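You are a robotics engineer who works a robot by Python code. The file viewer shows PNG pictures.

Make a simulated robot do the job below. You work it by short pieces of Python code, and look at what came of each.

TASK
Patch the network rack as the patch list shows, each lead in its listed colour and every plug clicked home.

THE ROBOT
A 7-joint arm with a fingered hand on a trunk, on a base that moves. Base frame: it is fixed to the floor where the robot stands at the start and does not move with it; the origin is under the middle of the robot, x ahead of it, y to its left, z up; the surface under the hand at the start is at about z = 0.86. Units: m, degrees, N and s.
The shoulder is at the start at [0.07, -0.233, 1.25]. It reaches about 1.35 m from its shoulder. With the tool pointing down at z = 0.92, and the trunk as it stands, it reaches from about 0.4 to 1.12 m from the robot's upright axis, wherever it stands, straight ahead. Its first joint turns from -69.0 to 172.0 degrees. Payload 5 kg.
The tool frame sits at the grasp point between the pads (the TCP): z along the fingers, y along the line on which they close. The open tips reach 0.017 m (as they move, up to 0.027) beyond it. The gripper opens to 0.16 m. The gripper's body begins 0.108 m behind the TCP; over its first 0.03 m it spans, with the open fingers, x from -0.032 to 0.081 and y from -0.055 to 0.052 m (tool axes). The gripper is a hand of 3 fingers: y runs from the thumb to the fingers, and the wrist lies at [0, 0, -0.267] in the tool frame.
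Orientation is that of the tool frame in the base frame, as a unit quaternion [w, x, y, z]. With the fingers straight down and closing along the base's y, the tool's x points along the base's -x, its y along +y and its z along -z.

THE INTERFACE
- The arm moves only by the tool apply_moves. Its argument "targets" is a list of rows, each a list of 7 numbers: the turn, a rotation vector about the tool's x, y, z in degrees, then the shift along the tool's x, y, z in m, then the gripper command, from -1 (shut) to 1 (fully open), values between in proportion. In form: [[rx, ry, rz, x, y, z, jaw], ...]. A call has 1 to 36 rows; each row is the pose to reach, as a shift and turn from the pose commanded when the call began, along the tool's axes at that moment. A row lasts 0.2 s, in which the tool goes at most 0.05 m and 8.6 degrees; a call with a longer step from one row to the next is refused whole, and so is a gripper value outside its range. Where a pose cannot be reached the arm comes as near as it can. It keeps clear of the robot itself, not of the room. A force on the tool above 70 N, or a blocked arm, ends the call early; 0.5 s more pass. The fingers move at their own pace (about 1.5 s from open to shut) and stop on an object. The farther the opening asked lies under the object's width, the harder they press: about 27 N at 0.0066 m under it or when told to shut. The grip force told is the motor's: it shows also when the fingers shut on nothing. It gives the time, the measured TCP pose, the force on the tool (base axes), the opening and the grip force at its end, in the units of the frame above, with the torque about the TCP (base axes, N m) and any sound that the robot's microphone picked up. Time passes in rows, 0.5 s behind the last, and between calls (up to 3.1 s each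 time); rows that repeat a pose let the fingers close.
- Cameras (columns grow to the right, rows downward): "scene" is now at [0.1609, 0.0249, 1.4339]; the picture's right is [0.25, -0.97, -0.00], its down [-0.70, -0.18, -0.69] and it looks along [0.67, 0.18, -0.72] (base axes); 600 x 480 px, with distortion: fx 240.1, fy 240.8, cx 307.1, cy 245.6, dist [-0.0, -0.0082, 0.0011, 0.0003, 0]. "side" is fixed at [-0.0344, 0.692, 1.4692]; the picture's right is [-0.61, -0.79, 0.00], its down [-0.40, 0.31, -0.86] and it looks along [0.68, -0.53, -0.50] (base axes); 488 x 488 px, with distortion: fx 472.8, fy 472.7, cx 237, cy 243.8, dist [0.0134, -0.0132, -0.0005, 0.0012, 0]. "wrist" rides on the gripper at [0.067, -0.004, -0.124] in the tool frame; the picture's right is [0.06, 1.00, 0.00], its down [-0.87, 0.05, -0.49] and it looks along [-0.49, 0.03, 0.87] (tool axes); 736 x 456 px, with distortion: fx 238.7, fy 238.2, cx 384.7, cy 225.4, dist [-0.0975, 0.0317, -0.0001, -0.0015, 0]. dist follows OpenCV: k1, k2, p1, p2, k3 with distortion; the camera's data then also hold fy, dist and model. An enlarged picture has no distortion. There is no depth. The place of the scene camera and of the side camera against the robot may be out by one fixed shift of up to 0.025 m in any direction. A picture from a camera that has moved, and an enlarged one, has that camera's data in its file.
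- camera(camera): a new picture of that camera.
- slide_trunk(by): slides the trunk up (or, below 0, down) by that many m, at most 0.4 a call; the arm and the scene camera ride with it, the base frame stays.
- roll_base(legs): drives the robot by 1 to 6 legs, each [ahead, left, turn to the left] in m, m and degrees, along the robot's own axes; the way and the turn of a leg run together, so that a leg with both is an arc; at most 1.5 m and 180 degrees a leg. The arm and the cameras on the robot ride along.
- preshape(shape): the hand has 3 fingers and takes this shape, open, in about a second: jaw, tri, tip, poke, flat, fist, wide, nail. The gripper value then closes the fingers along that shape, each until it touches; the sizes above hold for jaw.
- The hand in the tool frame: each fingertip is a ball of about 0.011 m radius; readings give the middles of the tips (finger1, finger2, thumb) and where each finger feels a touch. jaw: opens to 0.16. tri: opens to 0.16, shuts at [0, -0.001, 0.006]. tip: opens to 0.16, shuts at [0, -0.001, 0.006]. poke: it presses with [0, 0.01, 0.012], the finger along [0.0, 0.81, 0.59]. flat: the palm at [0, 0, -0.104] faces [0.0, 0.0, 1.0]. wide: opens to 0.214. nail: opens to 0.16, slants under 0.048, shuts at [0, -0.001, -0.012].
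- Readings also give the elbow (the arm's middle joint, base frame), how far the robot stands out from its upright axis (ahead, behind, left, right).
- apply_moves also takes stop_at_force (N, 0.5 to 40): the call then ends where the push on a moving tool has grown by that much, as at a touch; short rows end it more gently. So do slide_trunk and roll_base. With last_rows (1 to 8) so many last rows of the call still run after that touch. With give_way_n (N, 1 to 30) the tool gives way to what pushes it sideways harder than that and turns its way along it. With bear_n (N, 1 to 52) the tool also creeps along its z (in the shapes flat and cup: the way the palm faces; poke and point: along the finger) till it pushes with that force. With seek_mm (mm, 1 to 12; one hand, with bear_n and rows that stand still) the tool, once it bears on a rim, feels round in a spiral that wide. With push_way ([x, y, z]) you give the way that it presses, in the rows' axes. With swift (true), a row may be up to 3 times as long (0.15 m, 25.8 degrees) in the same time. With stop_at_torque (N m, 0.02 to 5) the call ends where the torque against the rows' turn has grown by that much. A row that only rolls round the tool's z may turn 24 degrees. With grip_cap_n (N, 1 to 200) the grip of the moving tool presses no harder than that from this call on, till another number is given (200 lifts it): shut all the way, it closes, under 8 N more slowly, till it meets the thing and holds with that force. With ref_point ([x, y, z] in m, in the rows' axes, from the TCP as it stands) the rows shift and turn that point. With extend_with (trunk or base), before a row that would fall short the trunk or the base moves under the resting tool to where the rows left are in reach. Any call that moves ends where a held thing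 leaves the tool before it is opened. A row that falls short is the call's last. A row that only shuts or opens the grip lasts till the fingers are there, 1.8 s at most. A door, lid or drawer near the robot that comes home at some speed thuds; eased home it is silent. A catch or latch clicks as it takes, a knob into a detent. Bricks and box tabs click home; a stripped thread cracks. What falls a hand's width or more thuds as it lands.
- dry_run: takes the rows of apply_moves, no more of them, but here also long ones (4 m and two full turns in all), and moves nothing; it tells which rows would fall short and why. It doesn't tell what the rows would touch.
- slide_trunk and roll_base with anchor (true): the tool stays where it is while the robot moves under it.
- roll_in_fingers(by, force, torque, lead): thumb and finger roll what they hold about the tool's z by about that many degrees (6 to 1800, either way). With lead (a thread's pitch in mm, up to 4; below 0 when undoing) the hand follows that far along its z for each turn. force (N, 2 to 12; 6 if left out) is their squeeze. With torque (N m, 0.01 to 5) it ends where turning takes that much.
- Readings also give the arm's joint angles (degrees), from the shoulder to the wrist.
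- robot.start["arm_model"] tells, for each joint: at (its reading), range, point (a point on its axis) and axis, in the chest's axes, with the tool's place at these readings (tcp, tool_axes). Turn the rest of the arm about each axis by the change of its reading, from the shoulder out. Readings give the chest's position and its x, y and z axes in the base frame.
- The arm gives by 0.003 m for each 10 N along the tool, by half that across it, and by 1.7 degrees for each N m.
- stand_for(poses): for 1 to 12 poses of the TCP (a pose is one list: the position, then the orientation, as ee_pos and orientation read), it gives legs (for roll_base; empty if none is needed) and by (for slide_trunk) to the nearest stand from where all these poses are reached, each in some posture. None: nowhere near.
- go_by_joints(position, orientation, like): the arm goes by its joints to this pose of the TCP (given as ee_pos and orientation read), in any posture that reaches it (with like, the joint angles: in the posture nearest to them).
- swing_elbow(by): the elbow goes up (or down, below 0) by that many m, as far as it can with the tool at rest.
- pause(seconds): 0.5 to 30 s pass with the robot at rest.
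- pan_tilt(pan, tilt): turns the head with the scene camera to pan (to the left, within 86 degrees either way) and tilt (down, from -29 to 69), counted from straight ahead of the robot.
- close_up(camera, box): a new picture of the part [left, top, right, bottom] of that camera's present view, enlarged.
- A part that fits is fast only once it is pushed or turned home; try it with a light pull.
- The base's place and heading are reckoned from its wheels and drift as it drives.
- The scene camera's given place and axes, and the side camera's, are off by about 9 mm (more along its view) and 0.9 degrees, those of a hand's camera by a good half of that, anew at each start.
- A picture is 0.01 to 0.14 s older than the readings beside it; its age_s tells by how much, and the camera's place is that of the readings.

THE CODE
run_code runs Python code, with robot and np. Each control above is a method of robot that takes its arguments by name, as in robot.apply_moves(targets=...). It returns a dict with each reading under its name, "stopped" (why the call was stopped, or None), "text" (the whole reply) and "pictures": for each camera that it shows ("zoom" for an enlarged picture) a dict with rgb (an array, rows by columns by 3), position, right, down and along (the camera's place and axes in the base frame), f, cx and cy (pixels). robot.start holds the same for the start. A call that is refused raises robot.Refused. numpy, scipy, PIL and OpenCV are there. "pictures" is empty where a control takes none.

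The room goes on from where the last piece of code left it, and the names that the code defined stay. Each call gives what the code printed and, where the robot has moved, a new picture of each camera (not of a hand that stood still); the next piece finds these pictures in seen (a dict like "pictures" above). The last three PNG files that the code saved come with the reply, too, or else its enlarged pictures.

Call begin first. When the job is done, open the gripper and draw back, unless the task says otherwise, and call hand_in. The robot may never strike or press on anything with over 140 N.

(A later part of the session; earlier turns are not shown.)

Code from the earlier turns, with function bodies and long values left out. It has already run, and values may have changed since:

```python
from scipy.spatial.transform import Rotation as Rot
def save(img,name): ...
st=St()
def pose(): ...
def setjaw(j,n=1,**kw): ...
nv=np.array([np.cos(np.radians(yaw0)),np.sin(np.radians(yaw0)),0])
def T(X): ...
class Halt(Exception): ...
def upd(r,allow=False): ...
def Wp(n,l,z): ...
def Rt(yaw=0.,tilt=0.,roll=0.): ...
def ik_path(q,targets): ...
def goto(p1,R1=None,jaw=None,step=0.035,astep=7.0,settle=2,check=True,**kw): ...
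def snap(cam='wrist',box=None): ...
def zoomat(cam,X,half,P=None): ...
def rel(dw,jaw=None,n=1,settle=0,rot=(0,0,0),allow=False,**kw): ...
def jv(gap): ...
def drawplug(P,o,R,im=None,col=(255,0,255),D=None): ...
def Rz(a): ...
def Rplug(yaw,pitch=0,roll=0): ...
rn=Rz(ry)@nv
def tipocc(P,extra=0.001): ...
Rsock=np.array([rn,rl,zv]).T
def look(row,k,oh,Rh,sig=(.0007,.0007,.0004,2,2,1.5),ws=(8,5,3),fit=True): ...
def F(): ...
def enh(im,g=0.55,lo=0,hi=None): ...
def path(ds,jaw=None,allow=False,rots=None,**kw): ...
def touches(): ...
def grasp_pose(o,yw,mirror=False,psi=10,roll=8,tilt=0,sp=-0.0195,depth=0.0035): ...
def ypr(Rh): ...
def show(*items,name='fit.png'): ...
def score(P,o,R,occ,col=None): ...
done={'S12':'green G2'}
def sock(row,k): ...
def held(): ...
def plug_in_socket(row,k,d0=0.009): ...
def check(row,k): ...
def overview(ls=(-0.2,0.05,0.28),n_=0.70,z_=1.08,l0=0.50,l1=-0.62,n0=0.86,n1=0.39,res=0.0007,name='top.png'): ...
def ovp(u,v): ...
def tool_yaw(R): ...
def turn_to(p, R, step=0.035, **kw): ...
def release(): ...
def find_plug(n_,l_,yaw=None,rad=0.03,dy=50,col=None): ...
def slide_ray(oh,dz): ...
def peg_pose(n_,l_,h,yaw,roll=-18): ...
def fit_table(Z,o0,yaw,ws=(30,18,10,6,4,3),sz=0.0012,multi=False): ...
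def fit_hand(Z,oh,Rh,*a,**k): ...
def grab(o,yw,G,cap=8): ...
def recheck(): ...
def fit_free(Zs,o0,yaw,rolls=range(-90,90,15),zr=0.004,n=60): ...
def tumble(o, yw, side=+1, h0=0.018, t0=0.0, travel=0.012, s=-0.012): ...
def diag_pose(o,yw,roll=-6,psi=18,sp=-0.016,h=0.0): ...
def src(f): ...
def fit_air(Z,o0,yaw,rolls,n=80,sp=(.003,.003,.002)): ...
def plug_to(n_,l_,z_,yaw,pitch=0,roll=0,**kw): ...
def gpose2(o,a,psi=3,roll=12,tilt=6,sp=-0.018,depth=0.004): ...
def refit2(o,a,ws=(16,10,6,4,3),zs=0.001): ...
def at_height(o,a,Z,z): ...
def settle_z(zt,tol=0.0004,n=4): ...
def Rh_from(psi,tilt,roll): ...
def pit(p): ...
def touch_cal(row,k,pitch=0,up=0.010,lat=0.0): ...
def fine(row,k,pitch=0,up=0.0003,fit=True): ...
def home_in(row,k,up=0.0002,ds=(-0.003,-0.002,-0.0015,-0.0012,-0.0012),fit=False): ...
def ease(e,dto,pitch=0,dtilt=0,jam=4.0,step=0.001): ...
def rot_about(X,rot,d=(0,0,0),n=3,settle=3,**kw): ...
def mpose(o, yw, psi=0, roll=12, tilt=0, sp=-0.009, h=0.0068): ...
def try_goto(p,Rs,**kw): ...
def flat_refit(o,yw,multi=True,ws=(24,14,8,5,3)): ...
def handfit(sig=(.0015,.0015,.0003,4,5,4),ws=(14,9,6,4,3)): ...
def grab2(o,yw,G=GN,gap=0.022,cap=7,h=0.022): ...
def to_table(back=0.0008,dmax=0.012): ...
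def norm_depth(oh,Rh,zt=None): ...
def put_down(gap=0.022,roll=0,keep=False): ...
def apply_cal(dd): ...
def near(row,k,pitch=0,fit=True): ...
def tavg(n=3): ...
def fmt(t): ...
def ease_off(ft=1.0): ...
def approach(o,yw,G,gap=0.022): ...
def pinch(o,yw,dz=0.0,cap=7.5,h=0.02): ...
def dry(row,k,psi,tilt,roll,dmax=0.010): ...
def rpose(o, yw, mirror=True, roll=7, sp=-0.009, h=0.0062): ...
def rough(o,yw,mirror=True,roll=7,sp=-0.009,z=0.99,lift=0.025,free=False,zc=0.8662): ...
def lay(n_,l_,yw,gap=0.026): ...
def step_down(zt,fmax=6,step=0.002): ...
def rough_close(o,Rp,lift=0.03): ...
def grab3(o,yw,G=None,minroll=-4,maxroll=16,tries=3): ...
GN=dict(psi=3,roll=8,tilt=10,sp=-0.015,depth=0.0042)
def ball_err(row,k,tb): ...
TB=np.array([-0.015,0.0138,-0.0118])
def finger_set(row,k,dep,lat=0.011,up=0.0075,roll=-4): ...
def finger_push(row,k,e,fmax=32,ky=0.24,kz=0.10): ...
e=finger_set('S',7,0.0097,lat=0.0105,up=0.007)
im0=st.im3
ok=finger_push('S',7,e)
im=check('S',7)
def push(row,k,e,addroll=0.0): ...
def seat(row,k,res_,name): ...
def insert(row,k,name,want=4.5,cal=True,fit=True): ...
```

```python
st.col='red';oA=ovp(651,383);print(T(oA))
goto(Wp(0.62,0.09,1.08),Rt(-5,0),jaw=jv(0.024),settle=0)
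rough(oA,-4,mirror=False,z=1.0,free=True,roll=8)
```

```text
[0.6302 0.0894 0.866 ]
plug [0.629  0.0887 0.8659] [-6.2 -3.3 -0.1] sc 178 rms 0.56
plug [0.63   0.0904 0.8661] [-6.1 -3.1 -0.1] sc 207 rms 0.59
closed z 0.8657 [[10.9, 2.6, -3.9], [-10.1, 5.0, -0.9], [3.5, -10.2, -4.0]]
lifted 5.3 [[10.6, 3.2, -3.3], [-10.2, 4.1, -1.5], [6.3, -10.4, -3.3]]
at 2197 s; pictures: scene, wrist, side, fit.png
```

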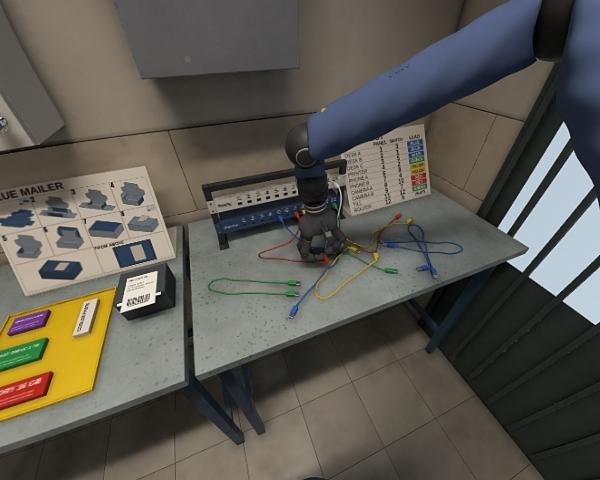

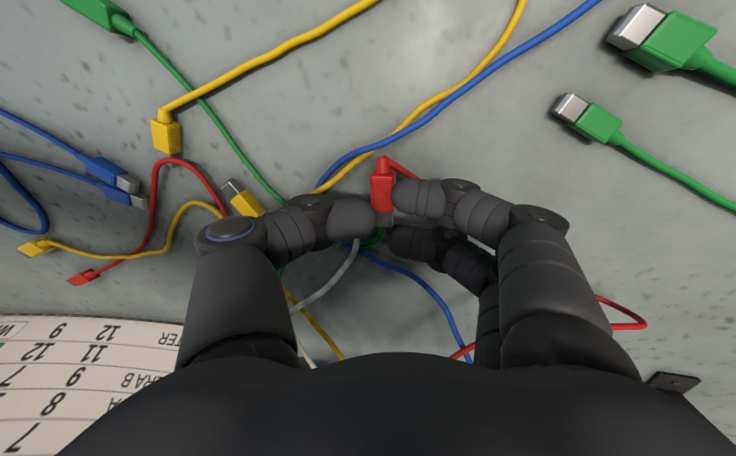

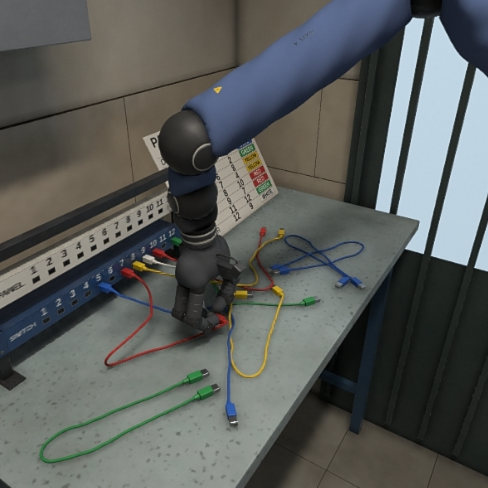

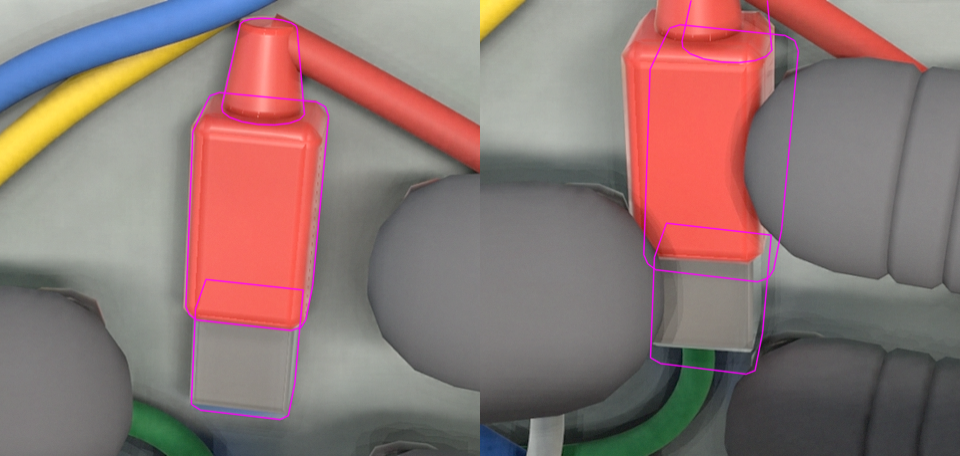

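```python
def j7_at(o,yw,G=GN,dz=0.0):
    p1,R1=grasp_pose(o,yw,**G);p0,R0=pose();dy=yw+G['psi']-tool_yaw(R0);Rm=Rz(-dy)@R1;rv=Rot.from_matrix(R0.T@Rm).as_rotvec()
    ps=[(p0+(p1+[0,0,dz]-p0)*f,Rz(dy*f)@R0@Rot.from_rotvec(rv*f).as_matrix()) for f in np.linspace(0,1,30)[1:]]
    q,e,pts=ik_path(st.r['joint angles'],ps)[-1];return np.round(q,0),round(e,4)
for yw_ in(-95,-110,-125): print(yw_,j7_at(Wp(0.64,0.165,0.866),yw_))
print(st.r['joint angles'],[j['range'] for j in robot.start['arm_model']['joints']] if 'joints' in robot.start['arm_model'] else '')
```

```text
-95 (array([ 107.,   15., -118.,  101.,  -77.,   16.,  160.]), np.float64(0.0001))
-110 (array([ 101.,   17., -110.,   97.,  -84.,   15.,  171.]), np.float64(0.0))
-125 (array([ 100.,   19., -110.,   91.,  -84.,   20.,  172.]), np.float64(0.1178))
[116.3, 24.1, -127.1, 110.5, -65.9, 11.5, 72.8]
at 2197 s; pictures: none, as the robot has not moved
```

```python
plug_to(0.625,0.125,0.90,-50,step=0.012,astep=7,settle=0);plug_to(0.655,0.15,0.895,-92,step=0.012,astep=7,settle=0);held()
o,yw=lay(0.66,0.145,-92)
upd(robot.pause(seconds=0.5));o,yw=find_plug(0.66,0.157,-105,rad=0.02,dy=40);o,yw,Z=flat_refit(o,yw);show(drawplug(Z,o,Rplug(yw),enh(Z['rgb'],0.7)))
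```

```text
STOPPED: stopped in row 10: the force on the tool changed by as much as was asked; the commanded pose now lies on the row's line, as far along as the tool got
laid [0.6594 0.145  0.8669]
found [0.6398 0.1276 0.866 ] -141 0.39
plug [0.647 0.129 0.866] yaw -144.8 rms 0.56 sc 43 dz 0.0 |
at 2210 s; pictures: scene, wrist, side, fit.png
```

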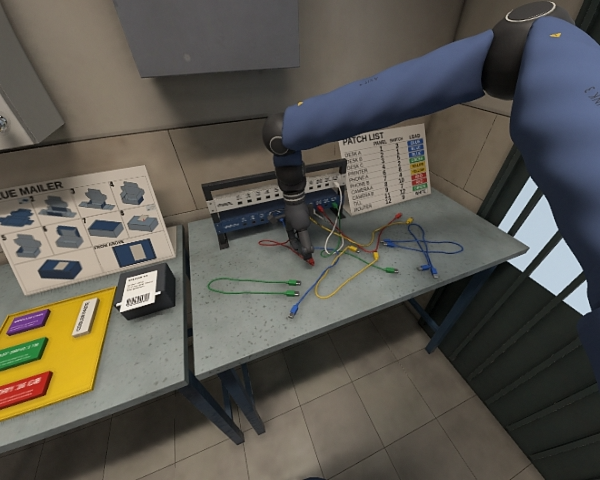

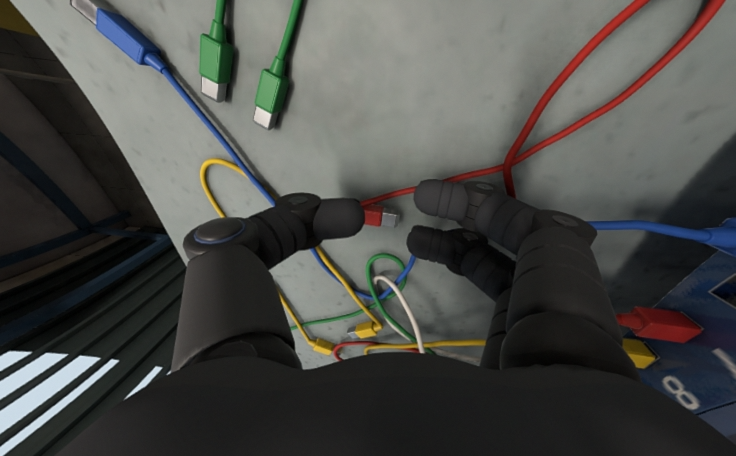

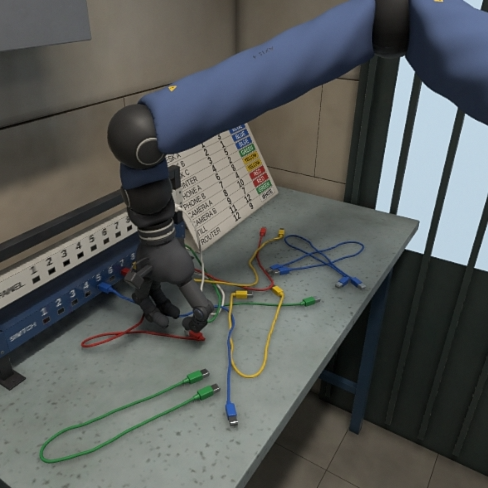

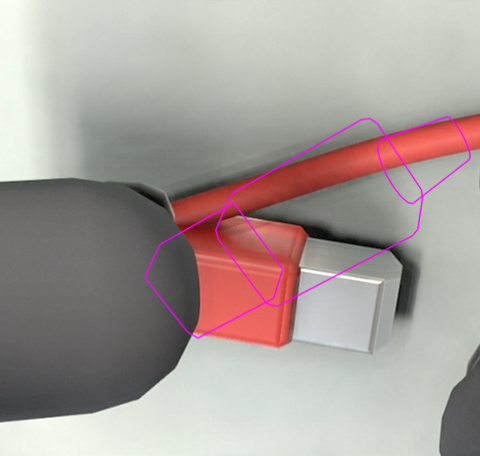

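```python
rel([0,0,0.07],n=4,settle=0);turn_to(Wp(0.64,0.135,0.98),Rt(168,0,4),jaw=jv(0.046));upd(robot.pause(seconds=1))
o,yw=find_plug(0.64,0.125,-12,rad=0.025,dy=30)
rough(o,yw,mirror=True,free=True,roll=4)
```

```text
found [0.6532 0.1248 0.866 ] -6 0.54
plug [0.6538 0.1245 0.8648] [-5.3 -0.2 -0.9] sc 145 rms 0.65
plug [0.6539 0.1231 0.8637] [-5.4 -0.7 -1.2] sc 178 rms 0.66
closed z 0.8652 [[12.8, 5.5, -1.9], [-15.9, 4.6, -6.5], [-3.0, -7.8, -3.9]]
lifted 5.3 [[10.5, 6.0, -1.9], [-12.2, 5.6, -3.1], [-3.0, -8.3, -3.4]]
at 2238 s; pictures: scene, wrist, side, fit.png
```

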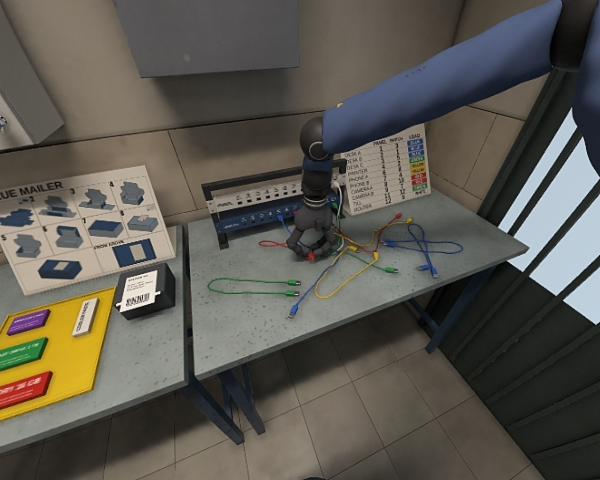

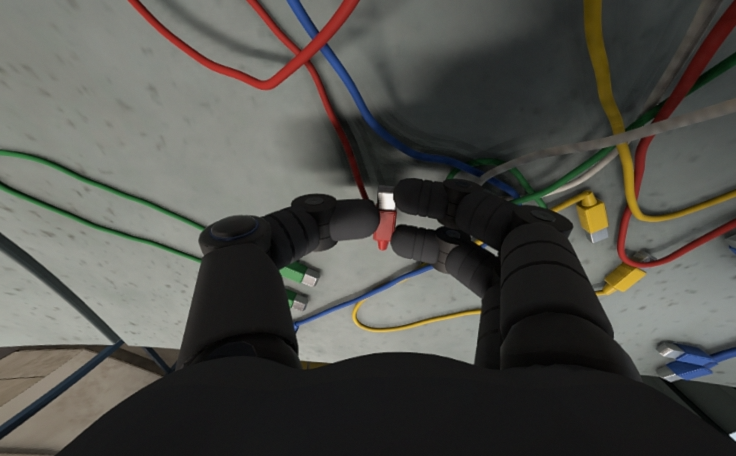

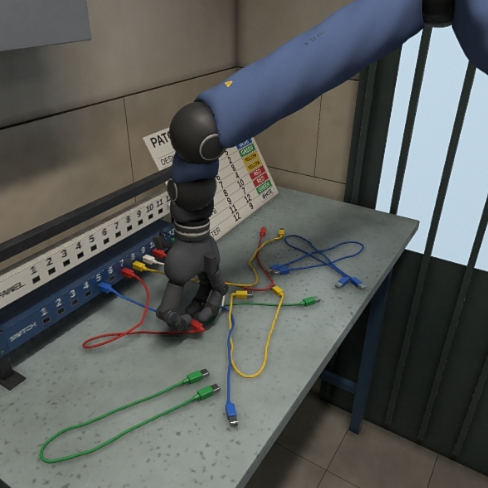

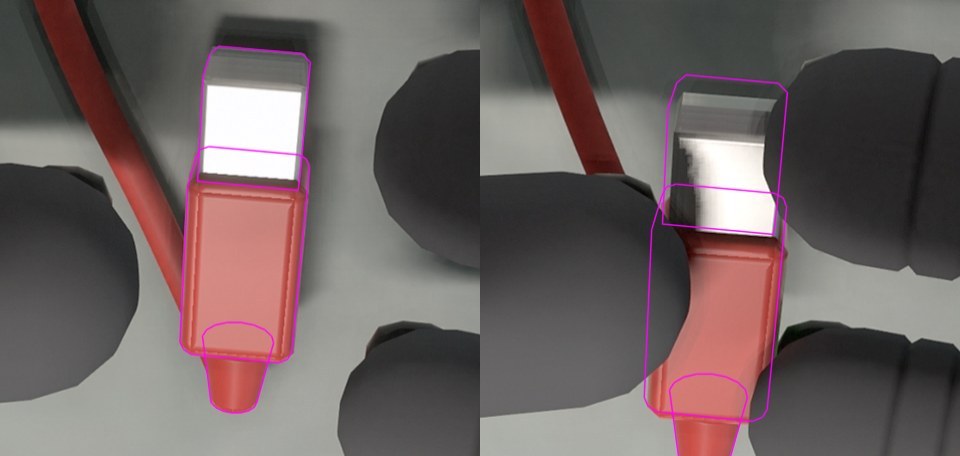

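```python
plug_to(0.60,0.17,0.92,-90,step=0.012,astep=7,settle=0);plug_to(0.53,0.24,0.94,-175,step=0.012,astep=7,settle=1);held()
A=snap('scene',[190,190,370,350])
plug_to(0.47,0.36,0.94,-210,step=0.012,astep=7,settle=2);held();print(F())
B_=snap('scene',[170,190,350,350]);save(np.hstack([A['rgb'],B_['rgb']]),'a.png')
```

```text
[ 0.2  0.3 -0.4]
at 2248 s; pictures: scene, wrist, side, a.png
```

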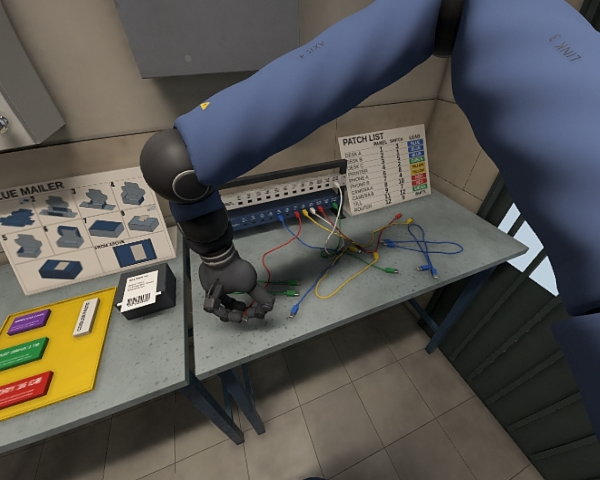

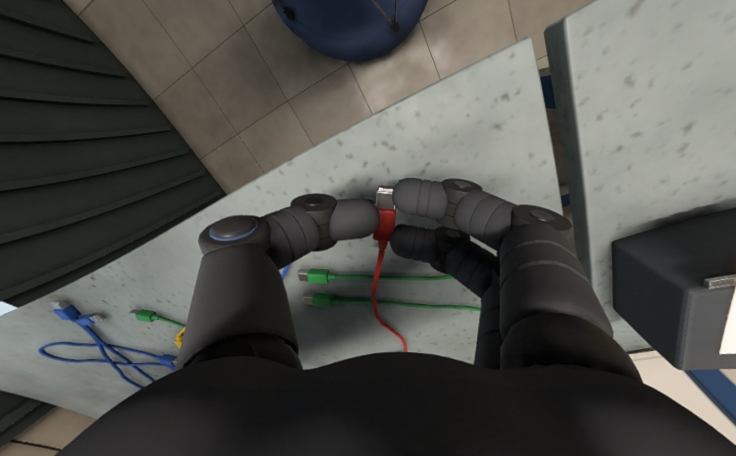

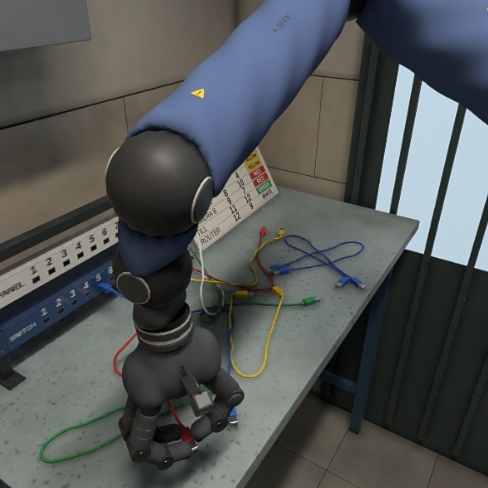

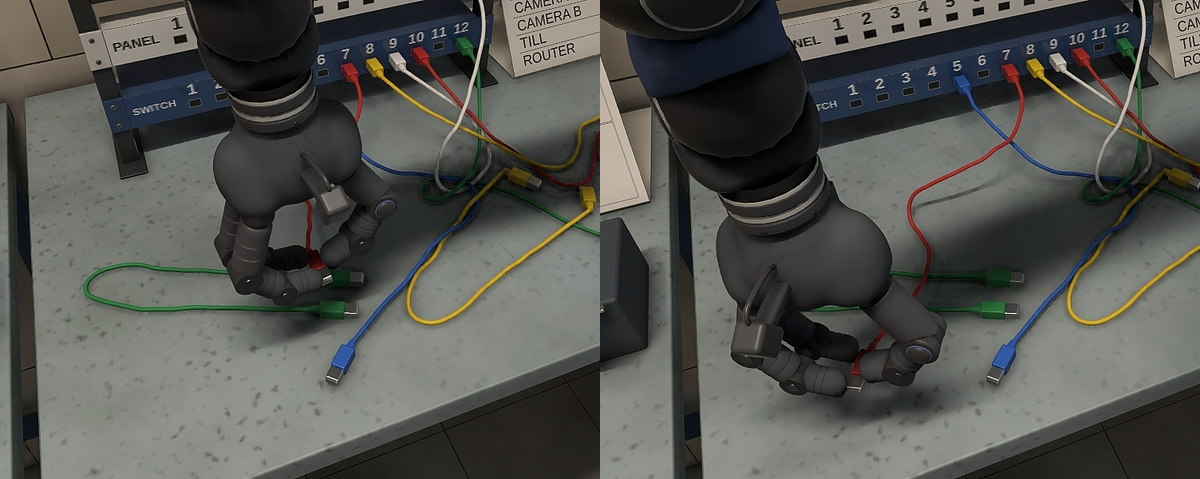

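```python
plug_to(0.455,0.385,0.90,-212,step=0.012,settle=2)
o,yw=lay(0.47,0.372,148)
rel([0,0,0.06],n=4,settle=0);turn_to(Wp(0.50,0.355,0.96),Rt(150,10,6),jaw=jv(0.046));upd(robot.pause(seconds=1));print(st.r['joint angles'])
o,yw=find_plug(0.49,0.36,150,rad=0.035,dy=60)
Z=zoomat('wrist',o-0.008*Rplug(yw)[:,0],62);o1,a1=fit_free([Z],o,yw,rolls=(-30,-15,0,15,30));show(drawplug(Z,o1,Rplug(*a1),enh(Z['rgb'],0.7)))
```

```text
laid [0.4705 0.3719 0.8678]
[119.2, 16.7, -114.8, 124.4, -50.8, 19.1, -55.1]
found [0.4702 0.3726 0.866 ] 146 0.58
134 [0.4703 0.372  0.865 ] [146.9  -5.1  -0.4] 0.71
133 [0.4703 0.372  0.8651] [146.8  -5.1  -0.6] 0.69
132 [0.4704 0.372  0.8651] [146.8  -5.1  -0.8] 0.70
at 2268 s; pictures: scene, wrist, side, fit.png
```

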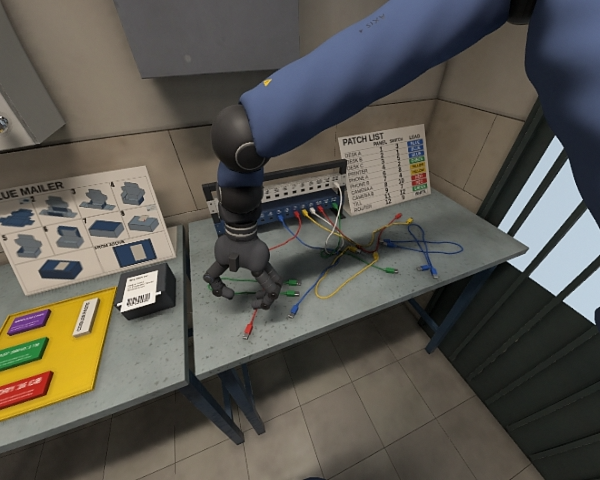

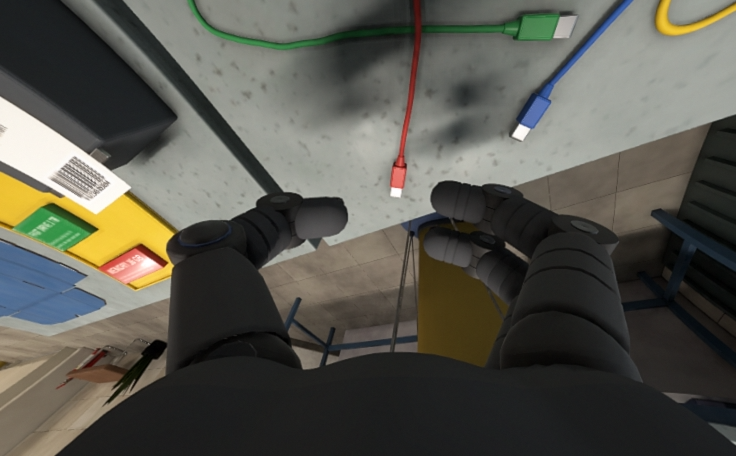

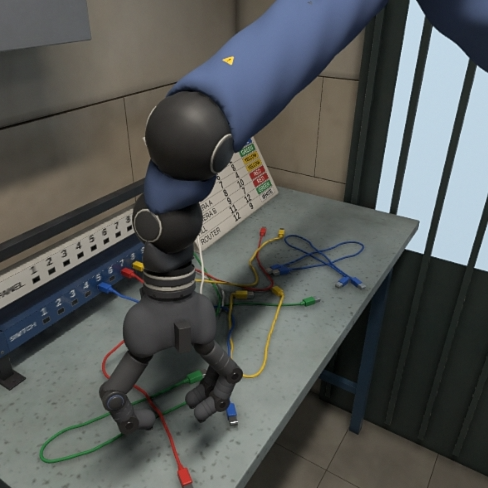

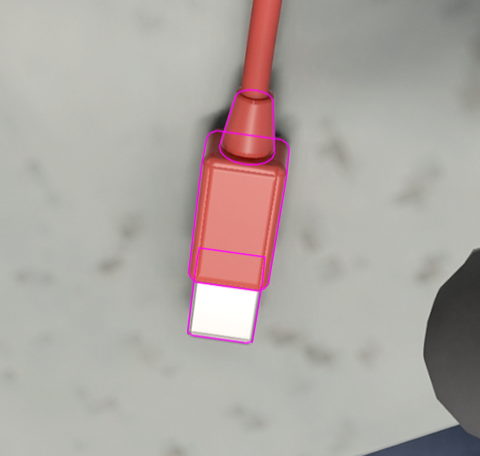

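```python
o=at_height(o1,a1,Z,0.8662);yw=a1[0]
ok=grab3(o,yw,minroll=-7)
```

```text
plug [0.4688 0.3716 0.8661] yaw 146.8 rms 0.77 sc 177 dz 0.2 |  err [  1.3   1.6 -12.5]
plug [0.4695 0.3724 0.8653] yaw 146.6 rms 0.91 sc 193 dz -2.4 |  err [-0.4 -0.2  0.5]
STOPPED: stopped in row 5: the force on the tool changed by as much as was asked; the commanded pose now lies on the row's line, as far along as the tool got
table f 0.9 z 0.8646 [True, False, False]
 closed [[9.2, 2.4, -2.8], [-8.9, 3.6, -2.3], [-4.1, -10.2, -4.0]]
 closed [[9.1, 2.9, -1.9], [-12.6, 5.7, -6.0], [1.3, -8.1, -8.0]]
 closed [[10.1, 1.2, -1.9], [-15.9, 5.9, -5.2], [0.9, -8.7, -7.3]]
in hand d mm [-1.   1.1 -0.1] ypr [ 3.1 -2.4 -0.7] rms 0.66 score 89 sd [0.2 0.  0.3 0.1 0.3 0.7]
oh [-21.8   0.4   2.4] [-0.3 12.3  7.3]
 lifted 7.6 [[8.9, 2.3, -0.2], [-13.3, 5.9, -1.9], [-0.9, -9.1, -4.0]]
in hand d mm [1.3 0.3 0.1] ypr [-0.9 -4.5  0.6] rms 0.35 score 90 sd [0.2 0.1 0.3 0.1 0.3 0.5]
oh [-20.2   0.6   4.3] psi,tilt,roll [ 0.8 16.8  7.9] 7.6 [[-29.4, 2.2, -3.9], [-8.1, 5.8, 3.0], [-21.0, -8.6, 4.3]]
== try 0 OK [ 0.8 16.8  7.9]
at 2299 s; pictures: scene, wrist, side, fit.png
```

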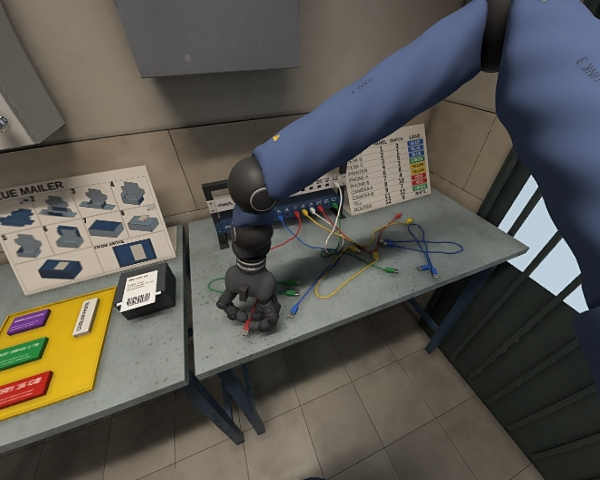

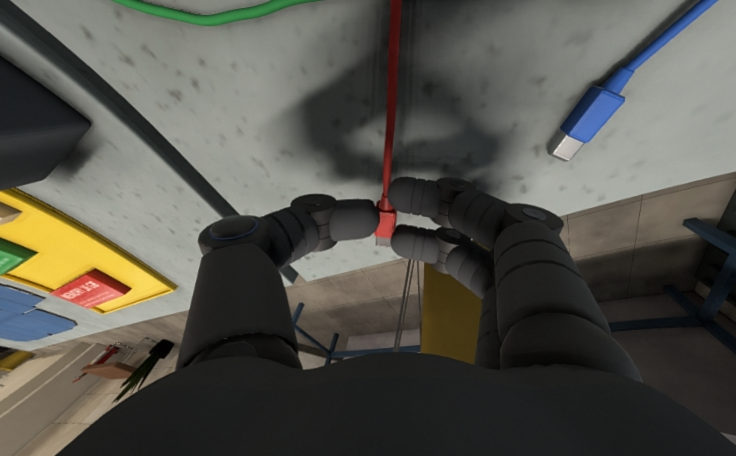

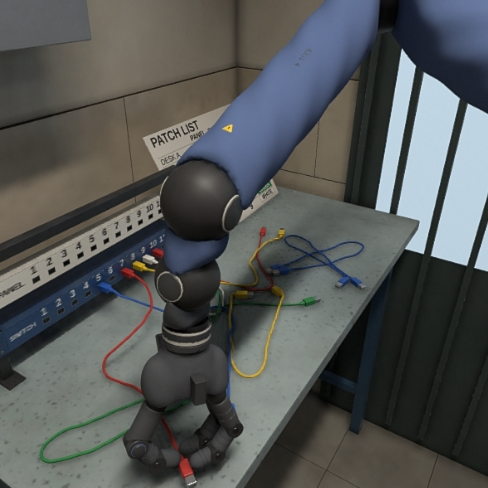

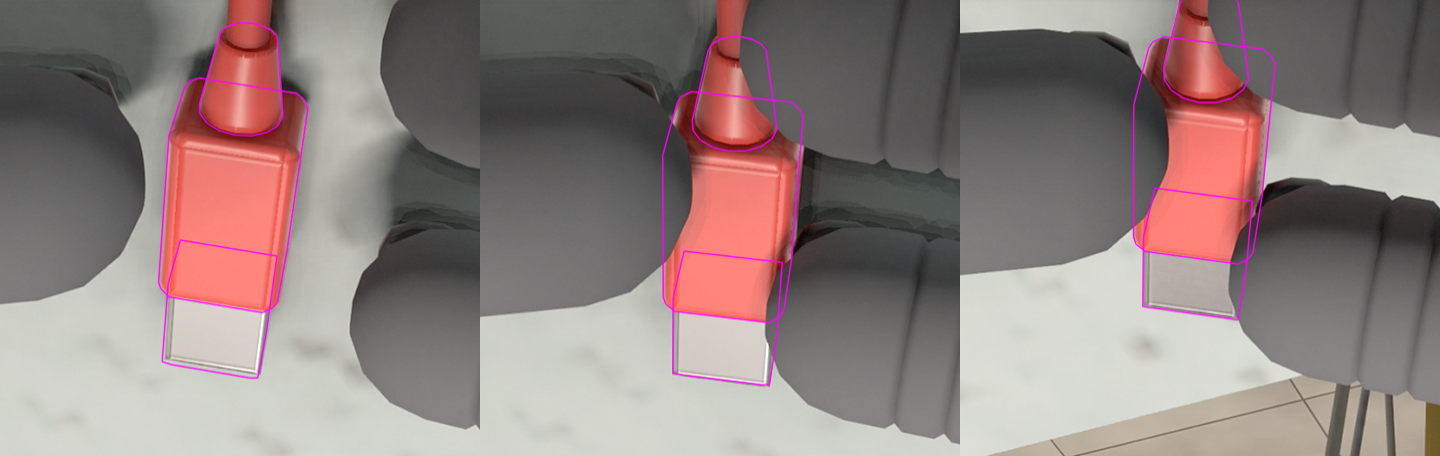

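```python
def via(pts,step=0.014):
    for n_,l_,z_,yw_,pt in pts:
        for dp,dr in((0,0),(-8,0),(8,0),(0,8),(0,-8)):
            try: plug_to(n_,l_,z_,yw_,pt+dp,dr,step=step,astep=5,settle=0);break
            except Halt as ex:
                if 'ik fails' not in str(ex): raise
        else: raise Halt('no way to %s'%((n_,l_,z_),))
        held()
    upd(robot.pause(seconds=1));print(fmt(touches()),F())
c=T(sock('P',9))
via([(0.49,0.34,0.98,147,0),(0.50,0.17,1.08,120,0),(0.56,0.05,1.12,70,0),(0.68,0.03,1.09,15,5),(0.775,c[1],1.028,0,0)])
show(handfit())
```

```text
[[9.2, 2.4, -0.7], [-13.5, 5.9, -1.9], [-0.9, -8.7, -3.8]] [0.1 0.1 0.1]
in hand d mm [-0.1 -0.2  0.2] ypr [ 0.1  0.1 -0.1] rms 0.50 score 91 sd [0.2 0.1 0.3 0.1 0.3 0.6]
oh [-20.2   0.4   4.2] psi,tilt,roll [ 0.6 16.7  7.8] 7.7 [[-29.5, 2.3, -4.0], [-8.0, 6.2, 3.2], [-21.0, -8.2, 3.3]]
at 2314 s; pictures: scene, wrist, side, fit.png
```

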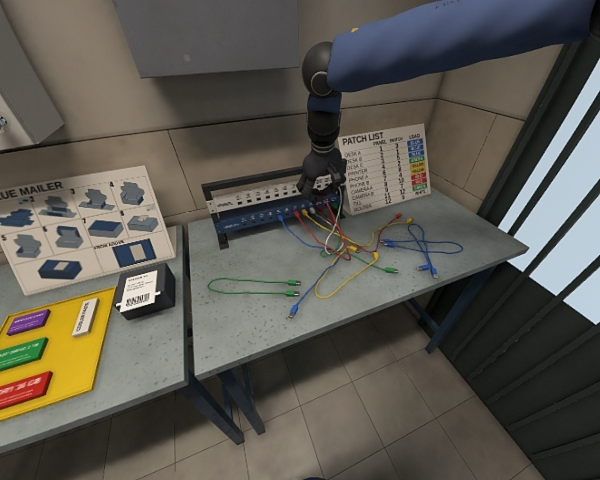

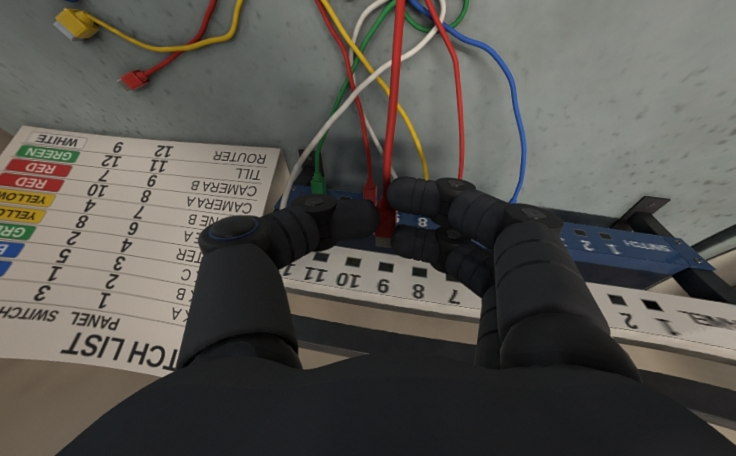

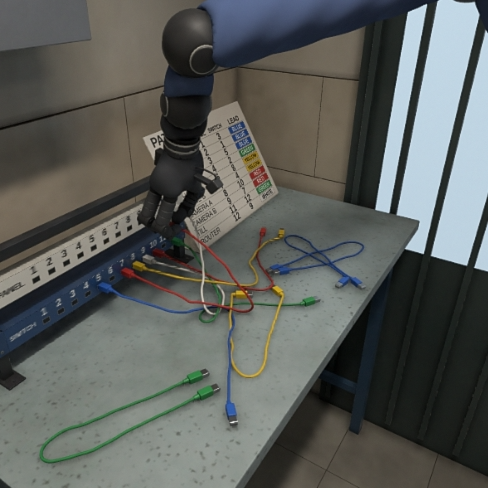

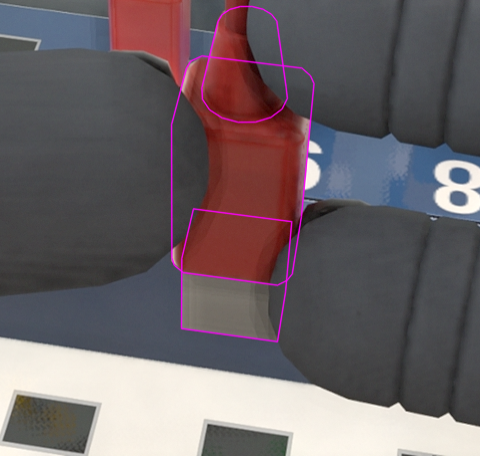

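```python
insert('P',9,'red R1',want=0)
```

```text
in hand d mm [-0.1  0.   0.2] ypr [-0.  0. -0.] rms 0.50 score 91 sd [0.2 0.1 0.3 0.1 0.3 0.6]
oh [-20.2   0.4   4.2] psi,tilt,roll [ 0.6 16.7  7.8] 7.7 [[-29.5, 2.3, -4.0], [-8.0, 6.2, 3.2], [-21.0, -8.2, 3.3]]
a0 1.0
e [-2.2  0.5  0.1] [0.2 0.8 0.5] [[8.9, 1.7, -1.7], [-13.2, 4.7, -1.5], [-0.7, -8.9, -3.6]]
-1.1:[-0.0, -0.3, -0.3] -0.0:[-0.2, 0.2, -0.3] 1.1:[-0.0, -0.4, 0.4] 2.2:[0.0, -0.4, -0.1] 3.2:[-0.3, -0.1, -0.6] 4.0:[-1.9, -1.3, 0.6] 5.0:[-2.3, -0.2, 0.0] 5.9:[-3.5, -0.2, -0.4] 7.2:[-2.5, -0.2, -0.2] 7.8:[-4.9, -0.8, -0.4] 8.6:[-6.3, 0.2, 0.8] 9.4:[-8.1, 0.3, 1.0] [[8.6, 2.3, -0.2], [-13.6, 6.1, -2.3], [-1.7, -9.0, -2.0]] 15.9
rack n=8 dt [-1.2 -0.1  0.1] rms 0.07 | tip-socket (in,left,up) mm [ 7.95 -0.13  0.67] ypr [0.2 0.7 0.5]
rack n=7 dt [-0.6 -0.8  0.1] rms 0.06 | depth 2.1 [ 0.0841 -0.1711] [-0.7  1.  -0.8] rms 0.73
Traceback (most recent call last):
  File "code176", line 1, in <module>
    insert('P',9,'red R1',want=0)
    ~~~~~~^^^^^^^^^^^^^^^^^^^^^^^
  File "code167", line 43, in insert
    seat(row,k,res_,name)
    ~~~~^^^^^^^^^^^^^^^^^
  File "code167", line 25, in seat
    if dep<0.005 or dep>0.0118: raise Halt('odd depth %.4f'%dep)
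                                ^^^^^^^^^^^^^^^^^^^^^^^^^^^^^^^^
Halt: odd depth 0.0021
at 2352 s; pictures: scene, wrist, side, fit.png
```

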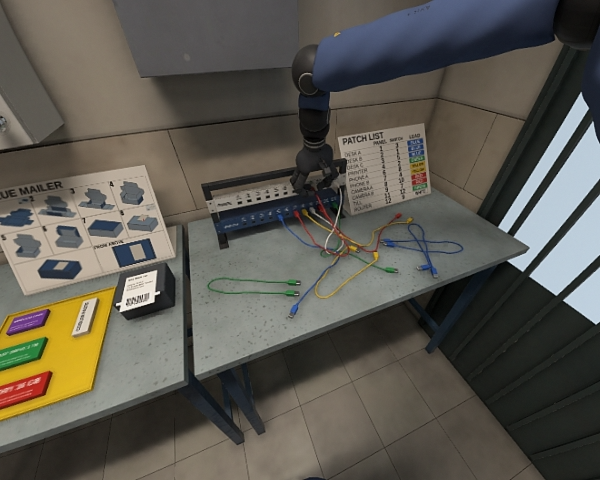

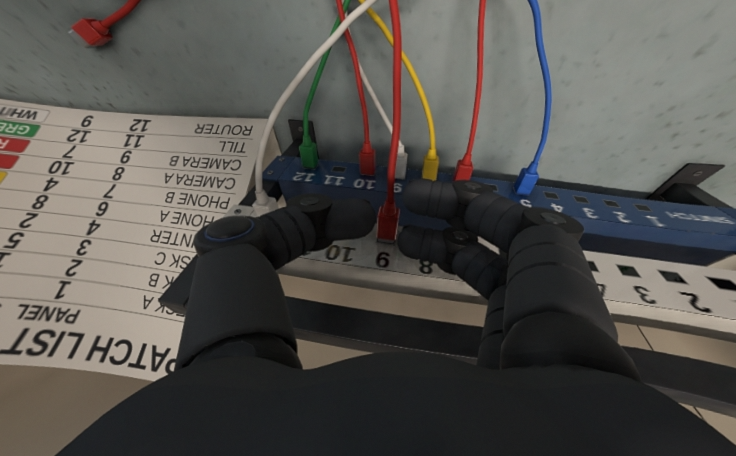

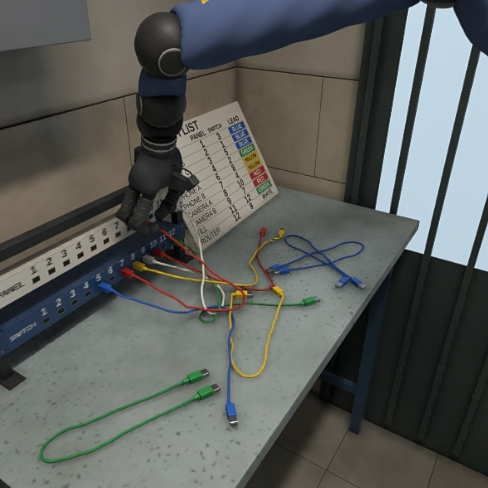

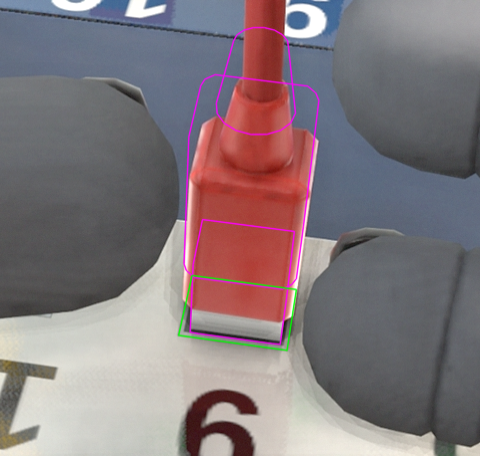

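```python
e=finger_set('P',9,0.008,lat=0.0102,up=0.007)
ok=finger_push('P',9,e,fmax=26)
print(ok)
im=check('P',9)
show(st.im3,im)
```

```text
ball at [-40.2  10.2   6.9] [-0.5  0.2  0.1] [None, None, None]
  >> heard: snap
-39.2:[-0.5, 0.2, -0.1] -38.1:[-0.3, -0.1, 0.3] -37.2:[-0.9, -0.0, 0.1] -36.5:[-2.3, 0.2, 0.4] -36.0:[-4.5, 0.9, 1.0] -36.0:[-8.0, 1.3, 1.3] -35.3:[-9.4, 1.8, 0.7] -34.9:[-11.6, 2.5, 1.9] -33.6:[-10.9, 2.7, 2.2] -32.1:[-9.7, 2.4, 1.6] -31.8:[-12.2, 2.9, 2.1]
snapped True [None, [-20.6, 8.4, -5.7], None]
True
rack n=8 dt [-0.6  0.  -0.1] rms 0.11 | depth 12.3 [-0.1035  0.0273] [ 1.2 -0.3 -0.1] rms 0.88
at 2375 s; pictures: scene, wrist, side, fit.png
```

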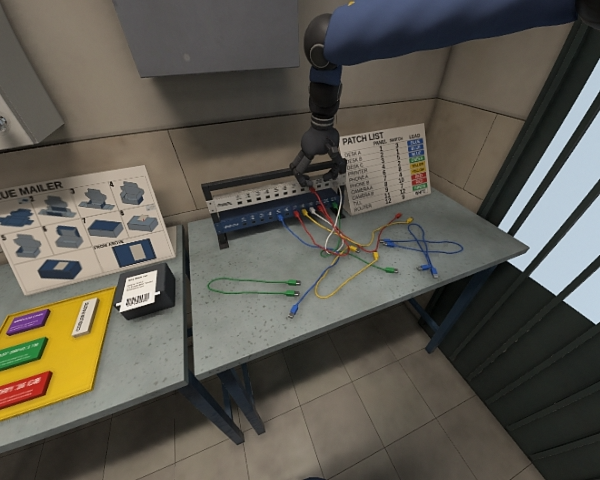

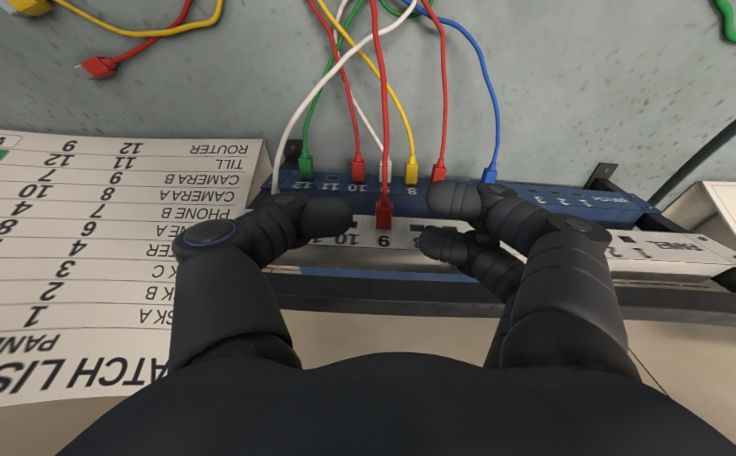

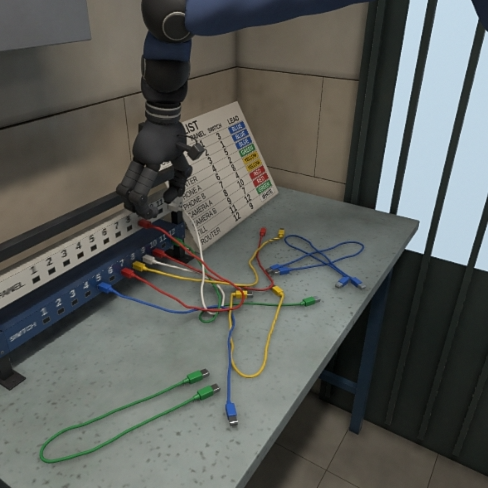

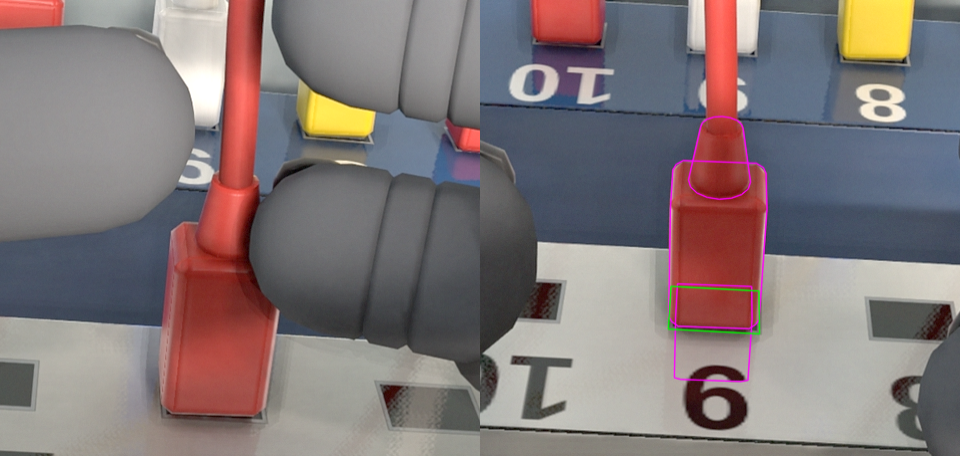

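```python
done['P9']='red R1'
import inspect, types
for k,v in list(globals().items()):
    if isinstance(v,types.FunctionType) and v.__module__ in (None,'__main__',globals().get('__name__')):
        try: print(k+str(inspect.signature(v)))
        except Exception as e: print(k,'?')
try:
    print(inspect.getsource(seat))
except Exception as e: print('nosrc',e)
print(done)
```

```text
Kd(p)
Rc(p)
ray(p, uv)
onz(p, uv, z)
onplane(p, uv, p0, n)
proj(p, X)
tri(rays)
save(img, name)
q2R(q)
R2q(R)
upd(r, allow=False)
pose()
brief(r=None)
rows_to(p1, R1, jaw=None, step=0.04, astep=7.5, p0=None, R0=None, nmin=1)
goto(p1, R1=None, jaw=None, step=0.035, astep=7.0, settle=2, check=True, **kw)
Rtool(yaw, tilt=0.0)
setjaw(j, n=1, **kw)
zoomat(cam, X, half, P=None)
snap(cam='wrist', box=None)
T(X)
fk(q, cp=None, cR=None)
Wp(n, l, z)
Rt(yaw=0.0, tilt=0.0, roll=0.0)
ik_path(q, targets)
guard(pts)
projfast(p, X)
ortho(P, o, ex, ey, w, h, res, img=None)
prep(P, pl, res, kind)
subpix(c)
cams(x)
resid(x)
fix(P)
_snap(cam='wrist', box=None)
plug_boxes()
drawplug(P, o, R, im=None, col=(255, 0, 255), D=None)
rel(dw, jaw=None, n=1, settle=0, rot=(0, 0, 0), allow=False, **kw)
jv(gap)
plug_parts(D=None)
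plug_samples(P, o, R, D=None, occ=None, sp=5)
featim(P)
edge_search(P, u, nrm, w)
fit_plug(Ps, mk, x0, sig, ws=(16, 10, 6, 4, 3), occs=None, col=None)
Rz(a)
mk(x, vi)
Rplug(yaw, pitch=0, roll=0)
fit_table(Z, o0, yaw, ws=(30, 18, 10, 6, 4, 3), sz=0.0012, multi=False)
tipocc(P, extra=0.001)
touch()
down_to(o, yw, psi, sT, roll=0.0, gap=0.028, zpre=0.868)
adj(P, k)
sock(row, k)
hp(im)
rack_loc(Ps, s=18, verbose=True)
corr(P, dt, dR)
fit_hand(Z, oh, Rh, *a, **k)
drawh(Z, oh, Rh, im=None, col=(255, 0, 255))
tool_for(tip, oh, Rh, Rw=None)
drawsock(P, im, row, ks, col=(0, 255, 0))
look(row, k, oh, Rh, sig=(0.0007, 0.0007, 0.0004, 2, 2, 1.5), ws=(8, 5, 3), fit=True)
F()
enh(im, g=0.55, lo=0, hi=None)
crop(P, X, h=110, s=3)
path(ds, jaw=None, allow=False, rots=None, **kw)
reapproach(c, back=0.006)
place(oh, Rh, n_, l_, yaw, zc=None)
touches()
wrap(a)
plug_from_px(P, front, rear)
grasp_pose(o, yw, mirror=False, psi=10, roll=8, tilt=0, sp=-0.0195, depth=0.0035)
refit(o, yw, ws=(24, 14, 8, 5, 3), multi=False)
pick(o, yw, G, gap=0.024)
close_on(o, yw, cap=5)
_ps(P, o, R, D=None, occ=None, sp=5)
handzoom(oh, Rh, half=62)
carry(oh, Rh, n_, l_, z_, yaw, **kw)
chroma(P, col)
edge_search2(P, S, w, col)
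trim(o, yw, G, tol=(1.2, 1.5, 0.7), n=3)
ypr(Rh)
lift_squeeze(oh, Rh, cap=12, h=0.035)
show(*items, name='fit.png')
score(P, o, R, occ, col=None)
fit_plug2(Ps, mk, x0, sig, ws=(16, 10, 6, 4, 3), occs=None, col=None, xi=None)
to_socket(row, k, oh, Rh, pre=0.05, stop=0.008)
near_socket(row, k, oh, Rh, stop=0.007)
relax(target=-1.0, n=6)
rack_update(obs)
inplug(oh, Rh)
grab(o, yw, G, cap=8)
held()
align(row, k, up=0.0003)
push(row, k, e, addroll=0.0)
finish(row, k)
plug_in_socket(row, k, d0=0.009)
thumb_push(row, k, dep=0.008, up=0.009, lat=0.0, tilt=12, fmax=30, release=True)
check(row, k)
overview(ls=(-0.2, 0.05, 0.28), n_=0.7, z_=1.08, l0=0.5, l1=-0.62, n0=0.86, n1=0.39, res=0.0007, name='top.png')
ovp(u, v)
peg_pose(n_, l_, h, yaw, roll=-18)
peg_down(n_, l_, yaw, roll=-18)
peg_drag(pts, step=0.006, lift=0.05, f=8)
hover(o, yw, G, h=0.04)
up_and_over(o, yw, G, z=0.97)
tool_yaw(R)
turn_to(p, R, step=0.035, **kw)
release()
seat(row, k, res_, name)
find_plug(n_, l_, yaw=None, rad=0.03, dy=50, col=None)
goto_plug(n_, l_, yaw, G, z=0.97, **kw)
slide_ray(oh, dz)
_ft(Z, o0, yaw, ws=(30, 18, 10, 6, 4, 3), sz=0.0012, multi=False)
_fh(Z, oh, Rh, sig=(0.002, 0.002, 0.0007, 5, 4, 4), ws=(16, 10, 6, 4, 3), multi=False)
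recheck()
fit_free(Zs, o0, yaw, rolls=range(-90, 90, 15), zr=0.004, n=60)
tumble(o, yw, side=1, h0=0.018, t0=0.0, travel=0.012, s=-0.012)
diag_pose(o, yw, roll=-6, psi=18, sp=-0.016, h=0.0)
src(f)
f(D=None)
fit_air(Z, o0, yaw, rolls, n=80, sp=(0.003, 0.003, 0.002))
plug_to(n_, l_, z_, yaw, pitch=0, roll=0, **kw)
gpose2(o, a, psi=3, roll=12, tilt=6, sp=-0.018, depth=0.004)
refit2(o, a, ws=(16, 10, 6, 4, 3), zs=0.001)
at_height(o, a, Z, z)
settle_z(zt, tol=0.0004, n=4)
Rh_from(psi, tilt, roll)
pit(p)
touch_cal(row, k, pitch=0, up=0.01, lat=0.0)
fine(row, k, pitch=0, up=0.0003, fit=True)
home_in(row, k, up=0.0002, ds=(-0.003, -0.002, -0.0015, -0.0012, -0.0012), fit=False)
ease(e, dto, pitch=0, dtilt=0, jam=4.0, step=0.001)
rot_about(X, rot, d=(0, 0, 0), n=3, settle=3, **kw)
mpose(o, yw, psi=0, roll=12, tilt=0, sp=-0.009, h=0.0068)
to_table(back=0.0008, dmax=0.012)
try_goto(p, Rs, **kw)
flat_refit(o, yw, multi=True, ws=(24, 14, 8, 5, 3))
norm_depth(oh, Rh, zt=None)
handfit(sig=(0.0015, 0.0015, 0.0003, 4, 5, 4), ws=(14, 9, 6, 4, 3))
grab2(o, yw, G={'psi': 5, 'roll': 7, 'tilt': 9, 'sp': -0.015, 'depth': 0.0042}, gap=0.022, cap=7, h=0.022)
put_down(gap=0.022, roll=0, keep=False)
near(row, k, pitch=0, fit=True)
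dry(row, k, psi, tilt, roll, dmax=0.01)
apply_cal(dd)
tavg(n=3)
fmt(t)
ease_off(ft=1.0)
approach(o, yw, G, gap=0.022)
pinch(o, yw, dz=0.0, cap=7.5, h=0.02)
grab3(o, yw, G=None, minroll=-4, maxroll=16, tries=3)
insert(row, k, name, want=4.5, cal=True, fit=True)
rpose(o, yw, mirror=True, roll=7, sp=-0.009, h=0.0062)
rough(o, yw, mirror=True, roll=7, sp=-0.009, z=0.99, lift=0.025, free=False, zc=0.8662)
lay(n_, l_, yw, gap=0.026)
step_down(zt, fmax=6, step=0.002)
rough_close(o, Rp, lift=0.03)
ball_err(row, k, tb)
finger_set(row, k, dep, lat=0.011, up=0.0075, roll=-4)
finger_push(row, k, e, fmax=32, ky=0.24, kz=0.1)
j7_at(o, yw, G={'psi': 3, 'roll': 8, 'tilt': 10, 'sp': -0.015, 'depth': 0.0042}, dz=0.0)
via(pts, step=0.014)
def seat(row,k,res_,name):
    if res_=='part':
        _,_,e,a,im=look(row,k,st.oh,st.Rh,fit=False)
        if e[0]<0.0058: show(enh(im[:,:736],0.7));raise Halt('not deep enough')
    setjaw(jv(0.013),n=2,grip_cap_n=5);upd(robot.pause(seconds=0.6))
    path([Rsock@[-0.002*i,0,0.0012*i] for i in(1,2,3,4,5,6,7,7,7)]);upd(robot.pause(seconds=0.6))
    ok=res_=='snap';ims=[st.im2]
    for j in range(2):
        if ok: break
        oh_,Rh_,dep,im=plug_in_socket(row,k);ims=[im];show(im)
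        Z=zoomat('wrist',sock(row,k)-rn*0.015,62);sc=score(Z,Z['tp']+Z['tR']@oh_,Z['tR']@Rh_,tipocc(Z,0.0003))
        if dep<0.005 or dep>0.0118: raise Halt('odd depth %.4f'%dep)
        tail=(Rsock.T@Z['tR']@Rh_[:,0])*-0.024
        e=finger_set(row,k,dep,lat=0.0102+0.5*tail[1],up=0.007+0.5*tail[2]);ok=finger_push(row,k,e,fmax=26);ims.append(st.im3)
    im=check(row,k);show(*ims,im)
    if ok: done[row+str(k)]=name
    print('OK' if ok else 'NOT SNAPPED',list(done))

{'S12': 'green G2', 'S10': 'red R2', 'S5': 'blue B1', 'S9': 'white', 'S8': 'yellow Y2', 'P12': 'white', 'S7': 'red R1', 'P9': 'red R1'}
at 2375 s; pictures: none, as the robot has not moved
```

```python
p,R=pose();print(T(p))
rel(-nv*0.02+np.array([0,0,0.05]),n=4)
overview(ls=(-0.22,-0.02,0.2),n_=0.68,z_=1.1,l0=0.42,l1=-0.48,res=0.0006)
```

```text
[0.7848 0.0444 1.0581]
at 2386 s; pictures: scene, wrist, side, top.png
```

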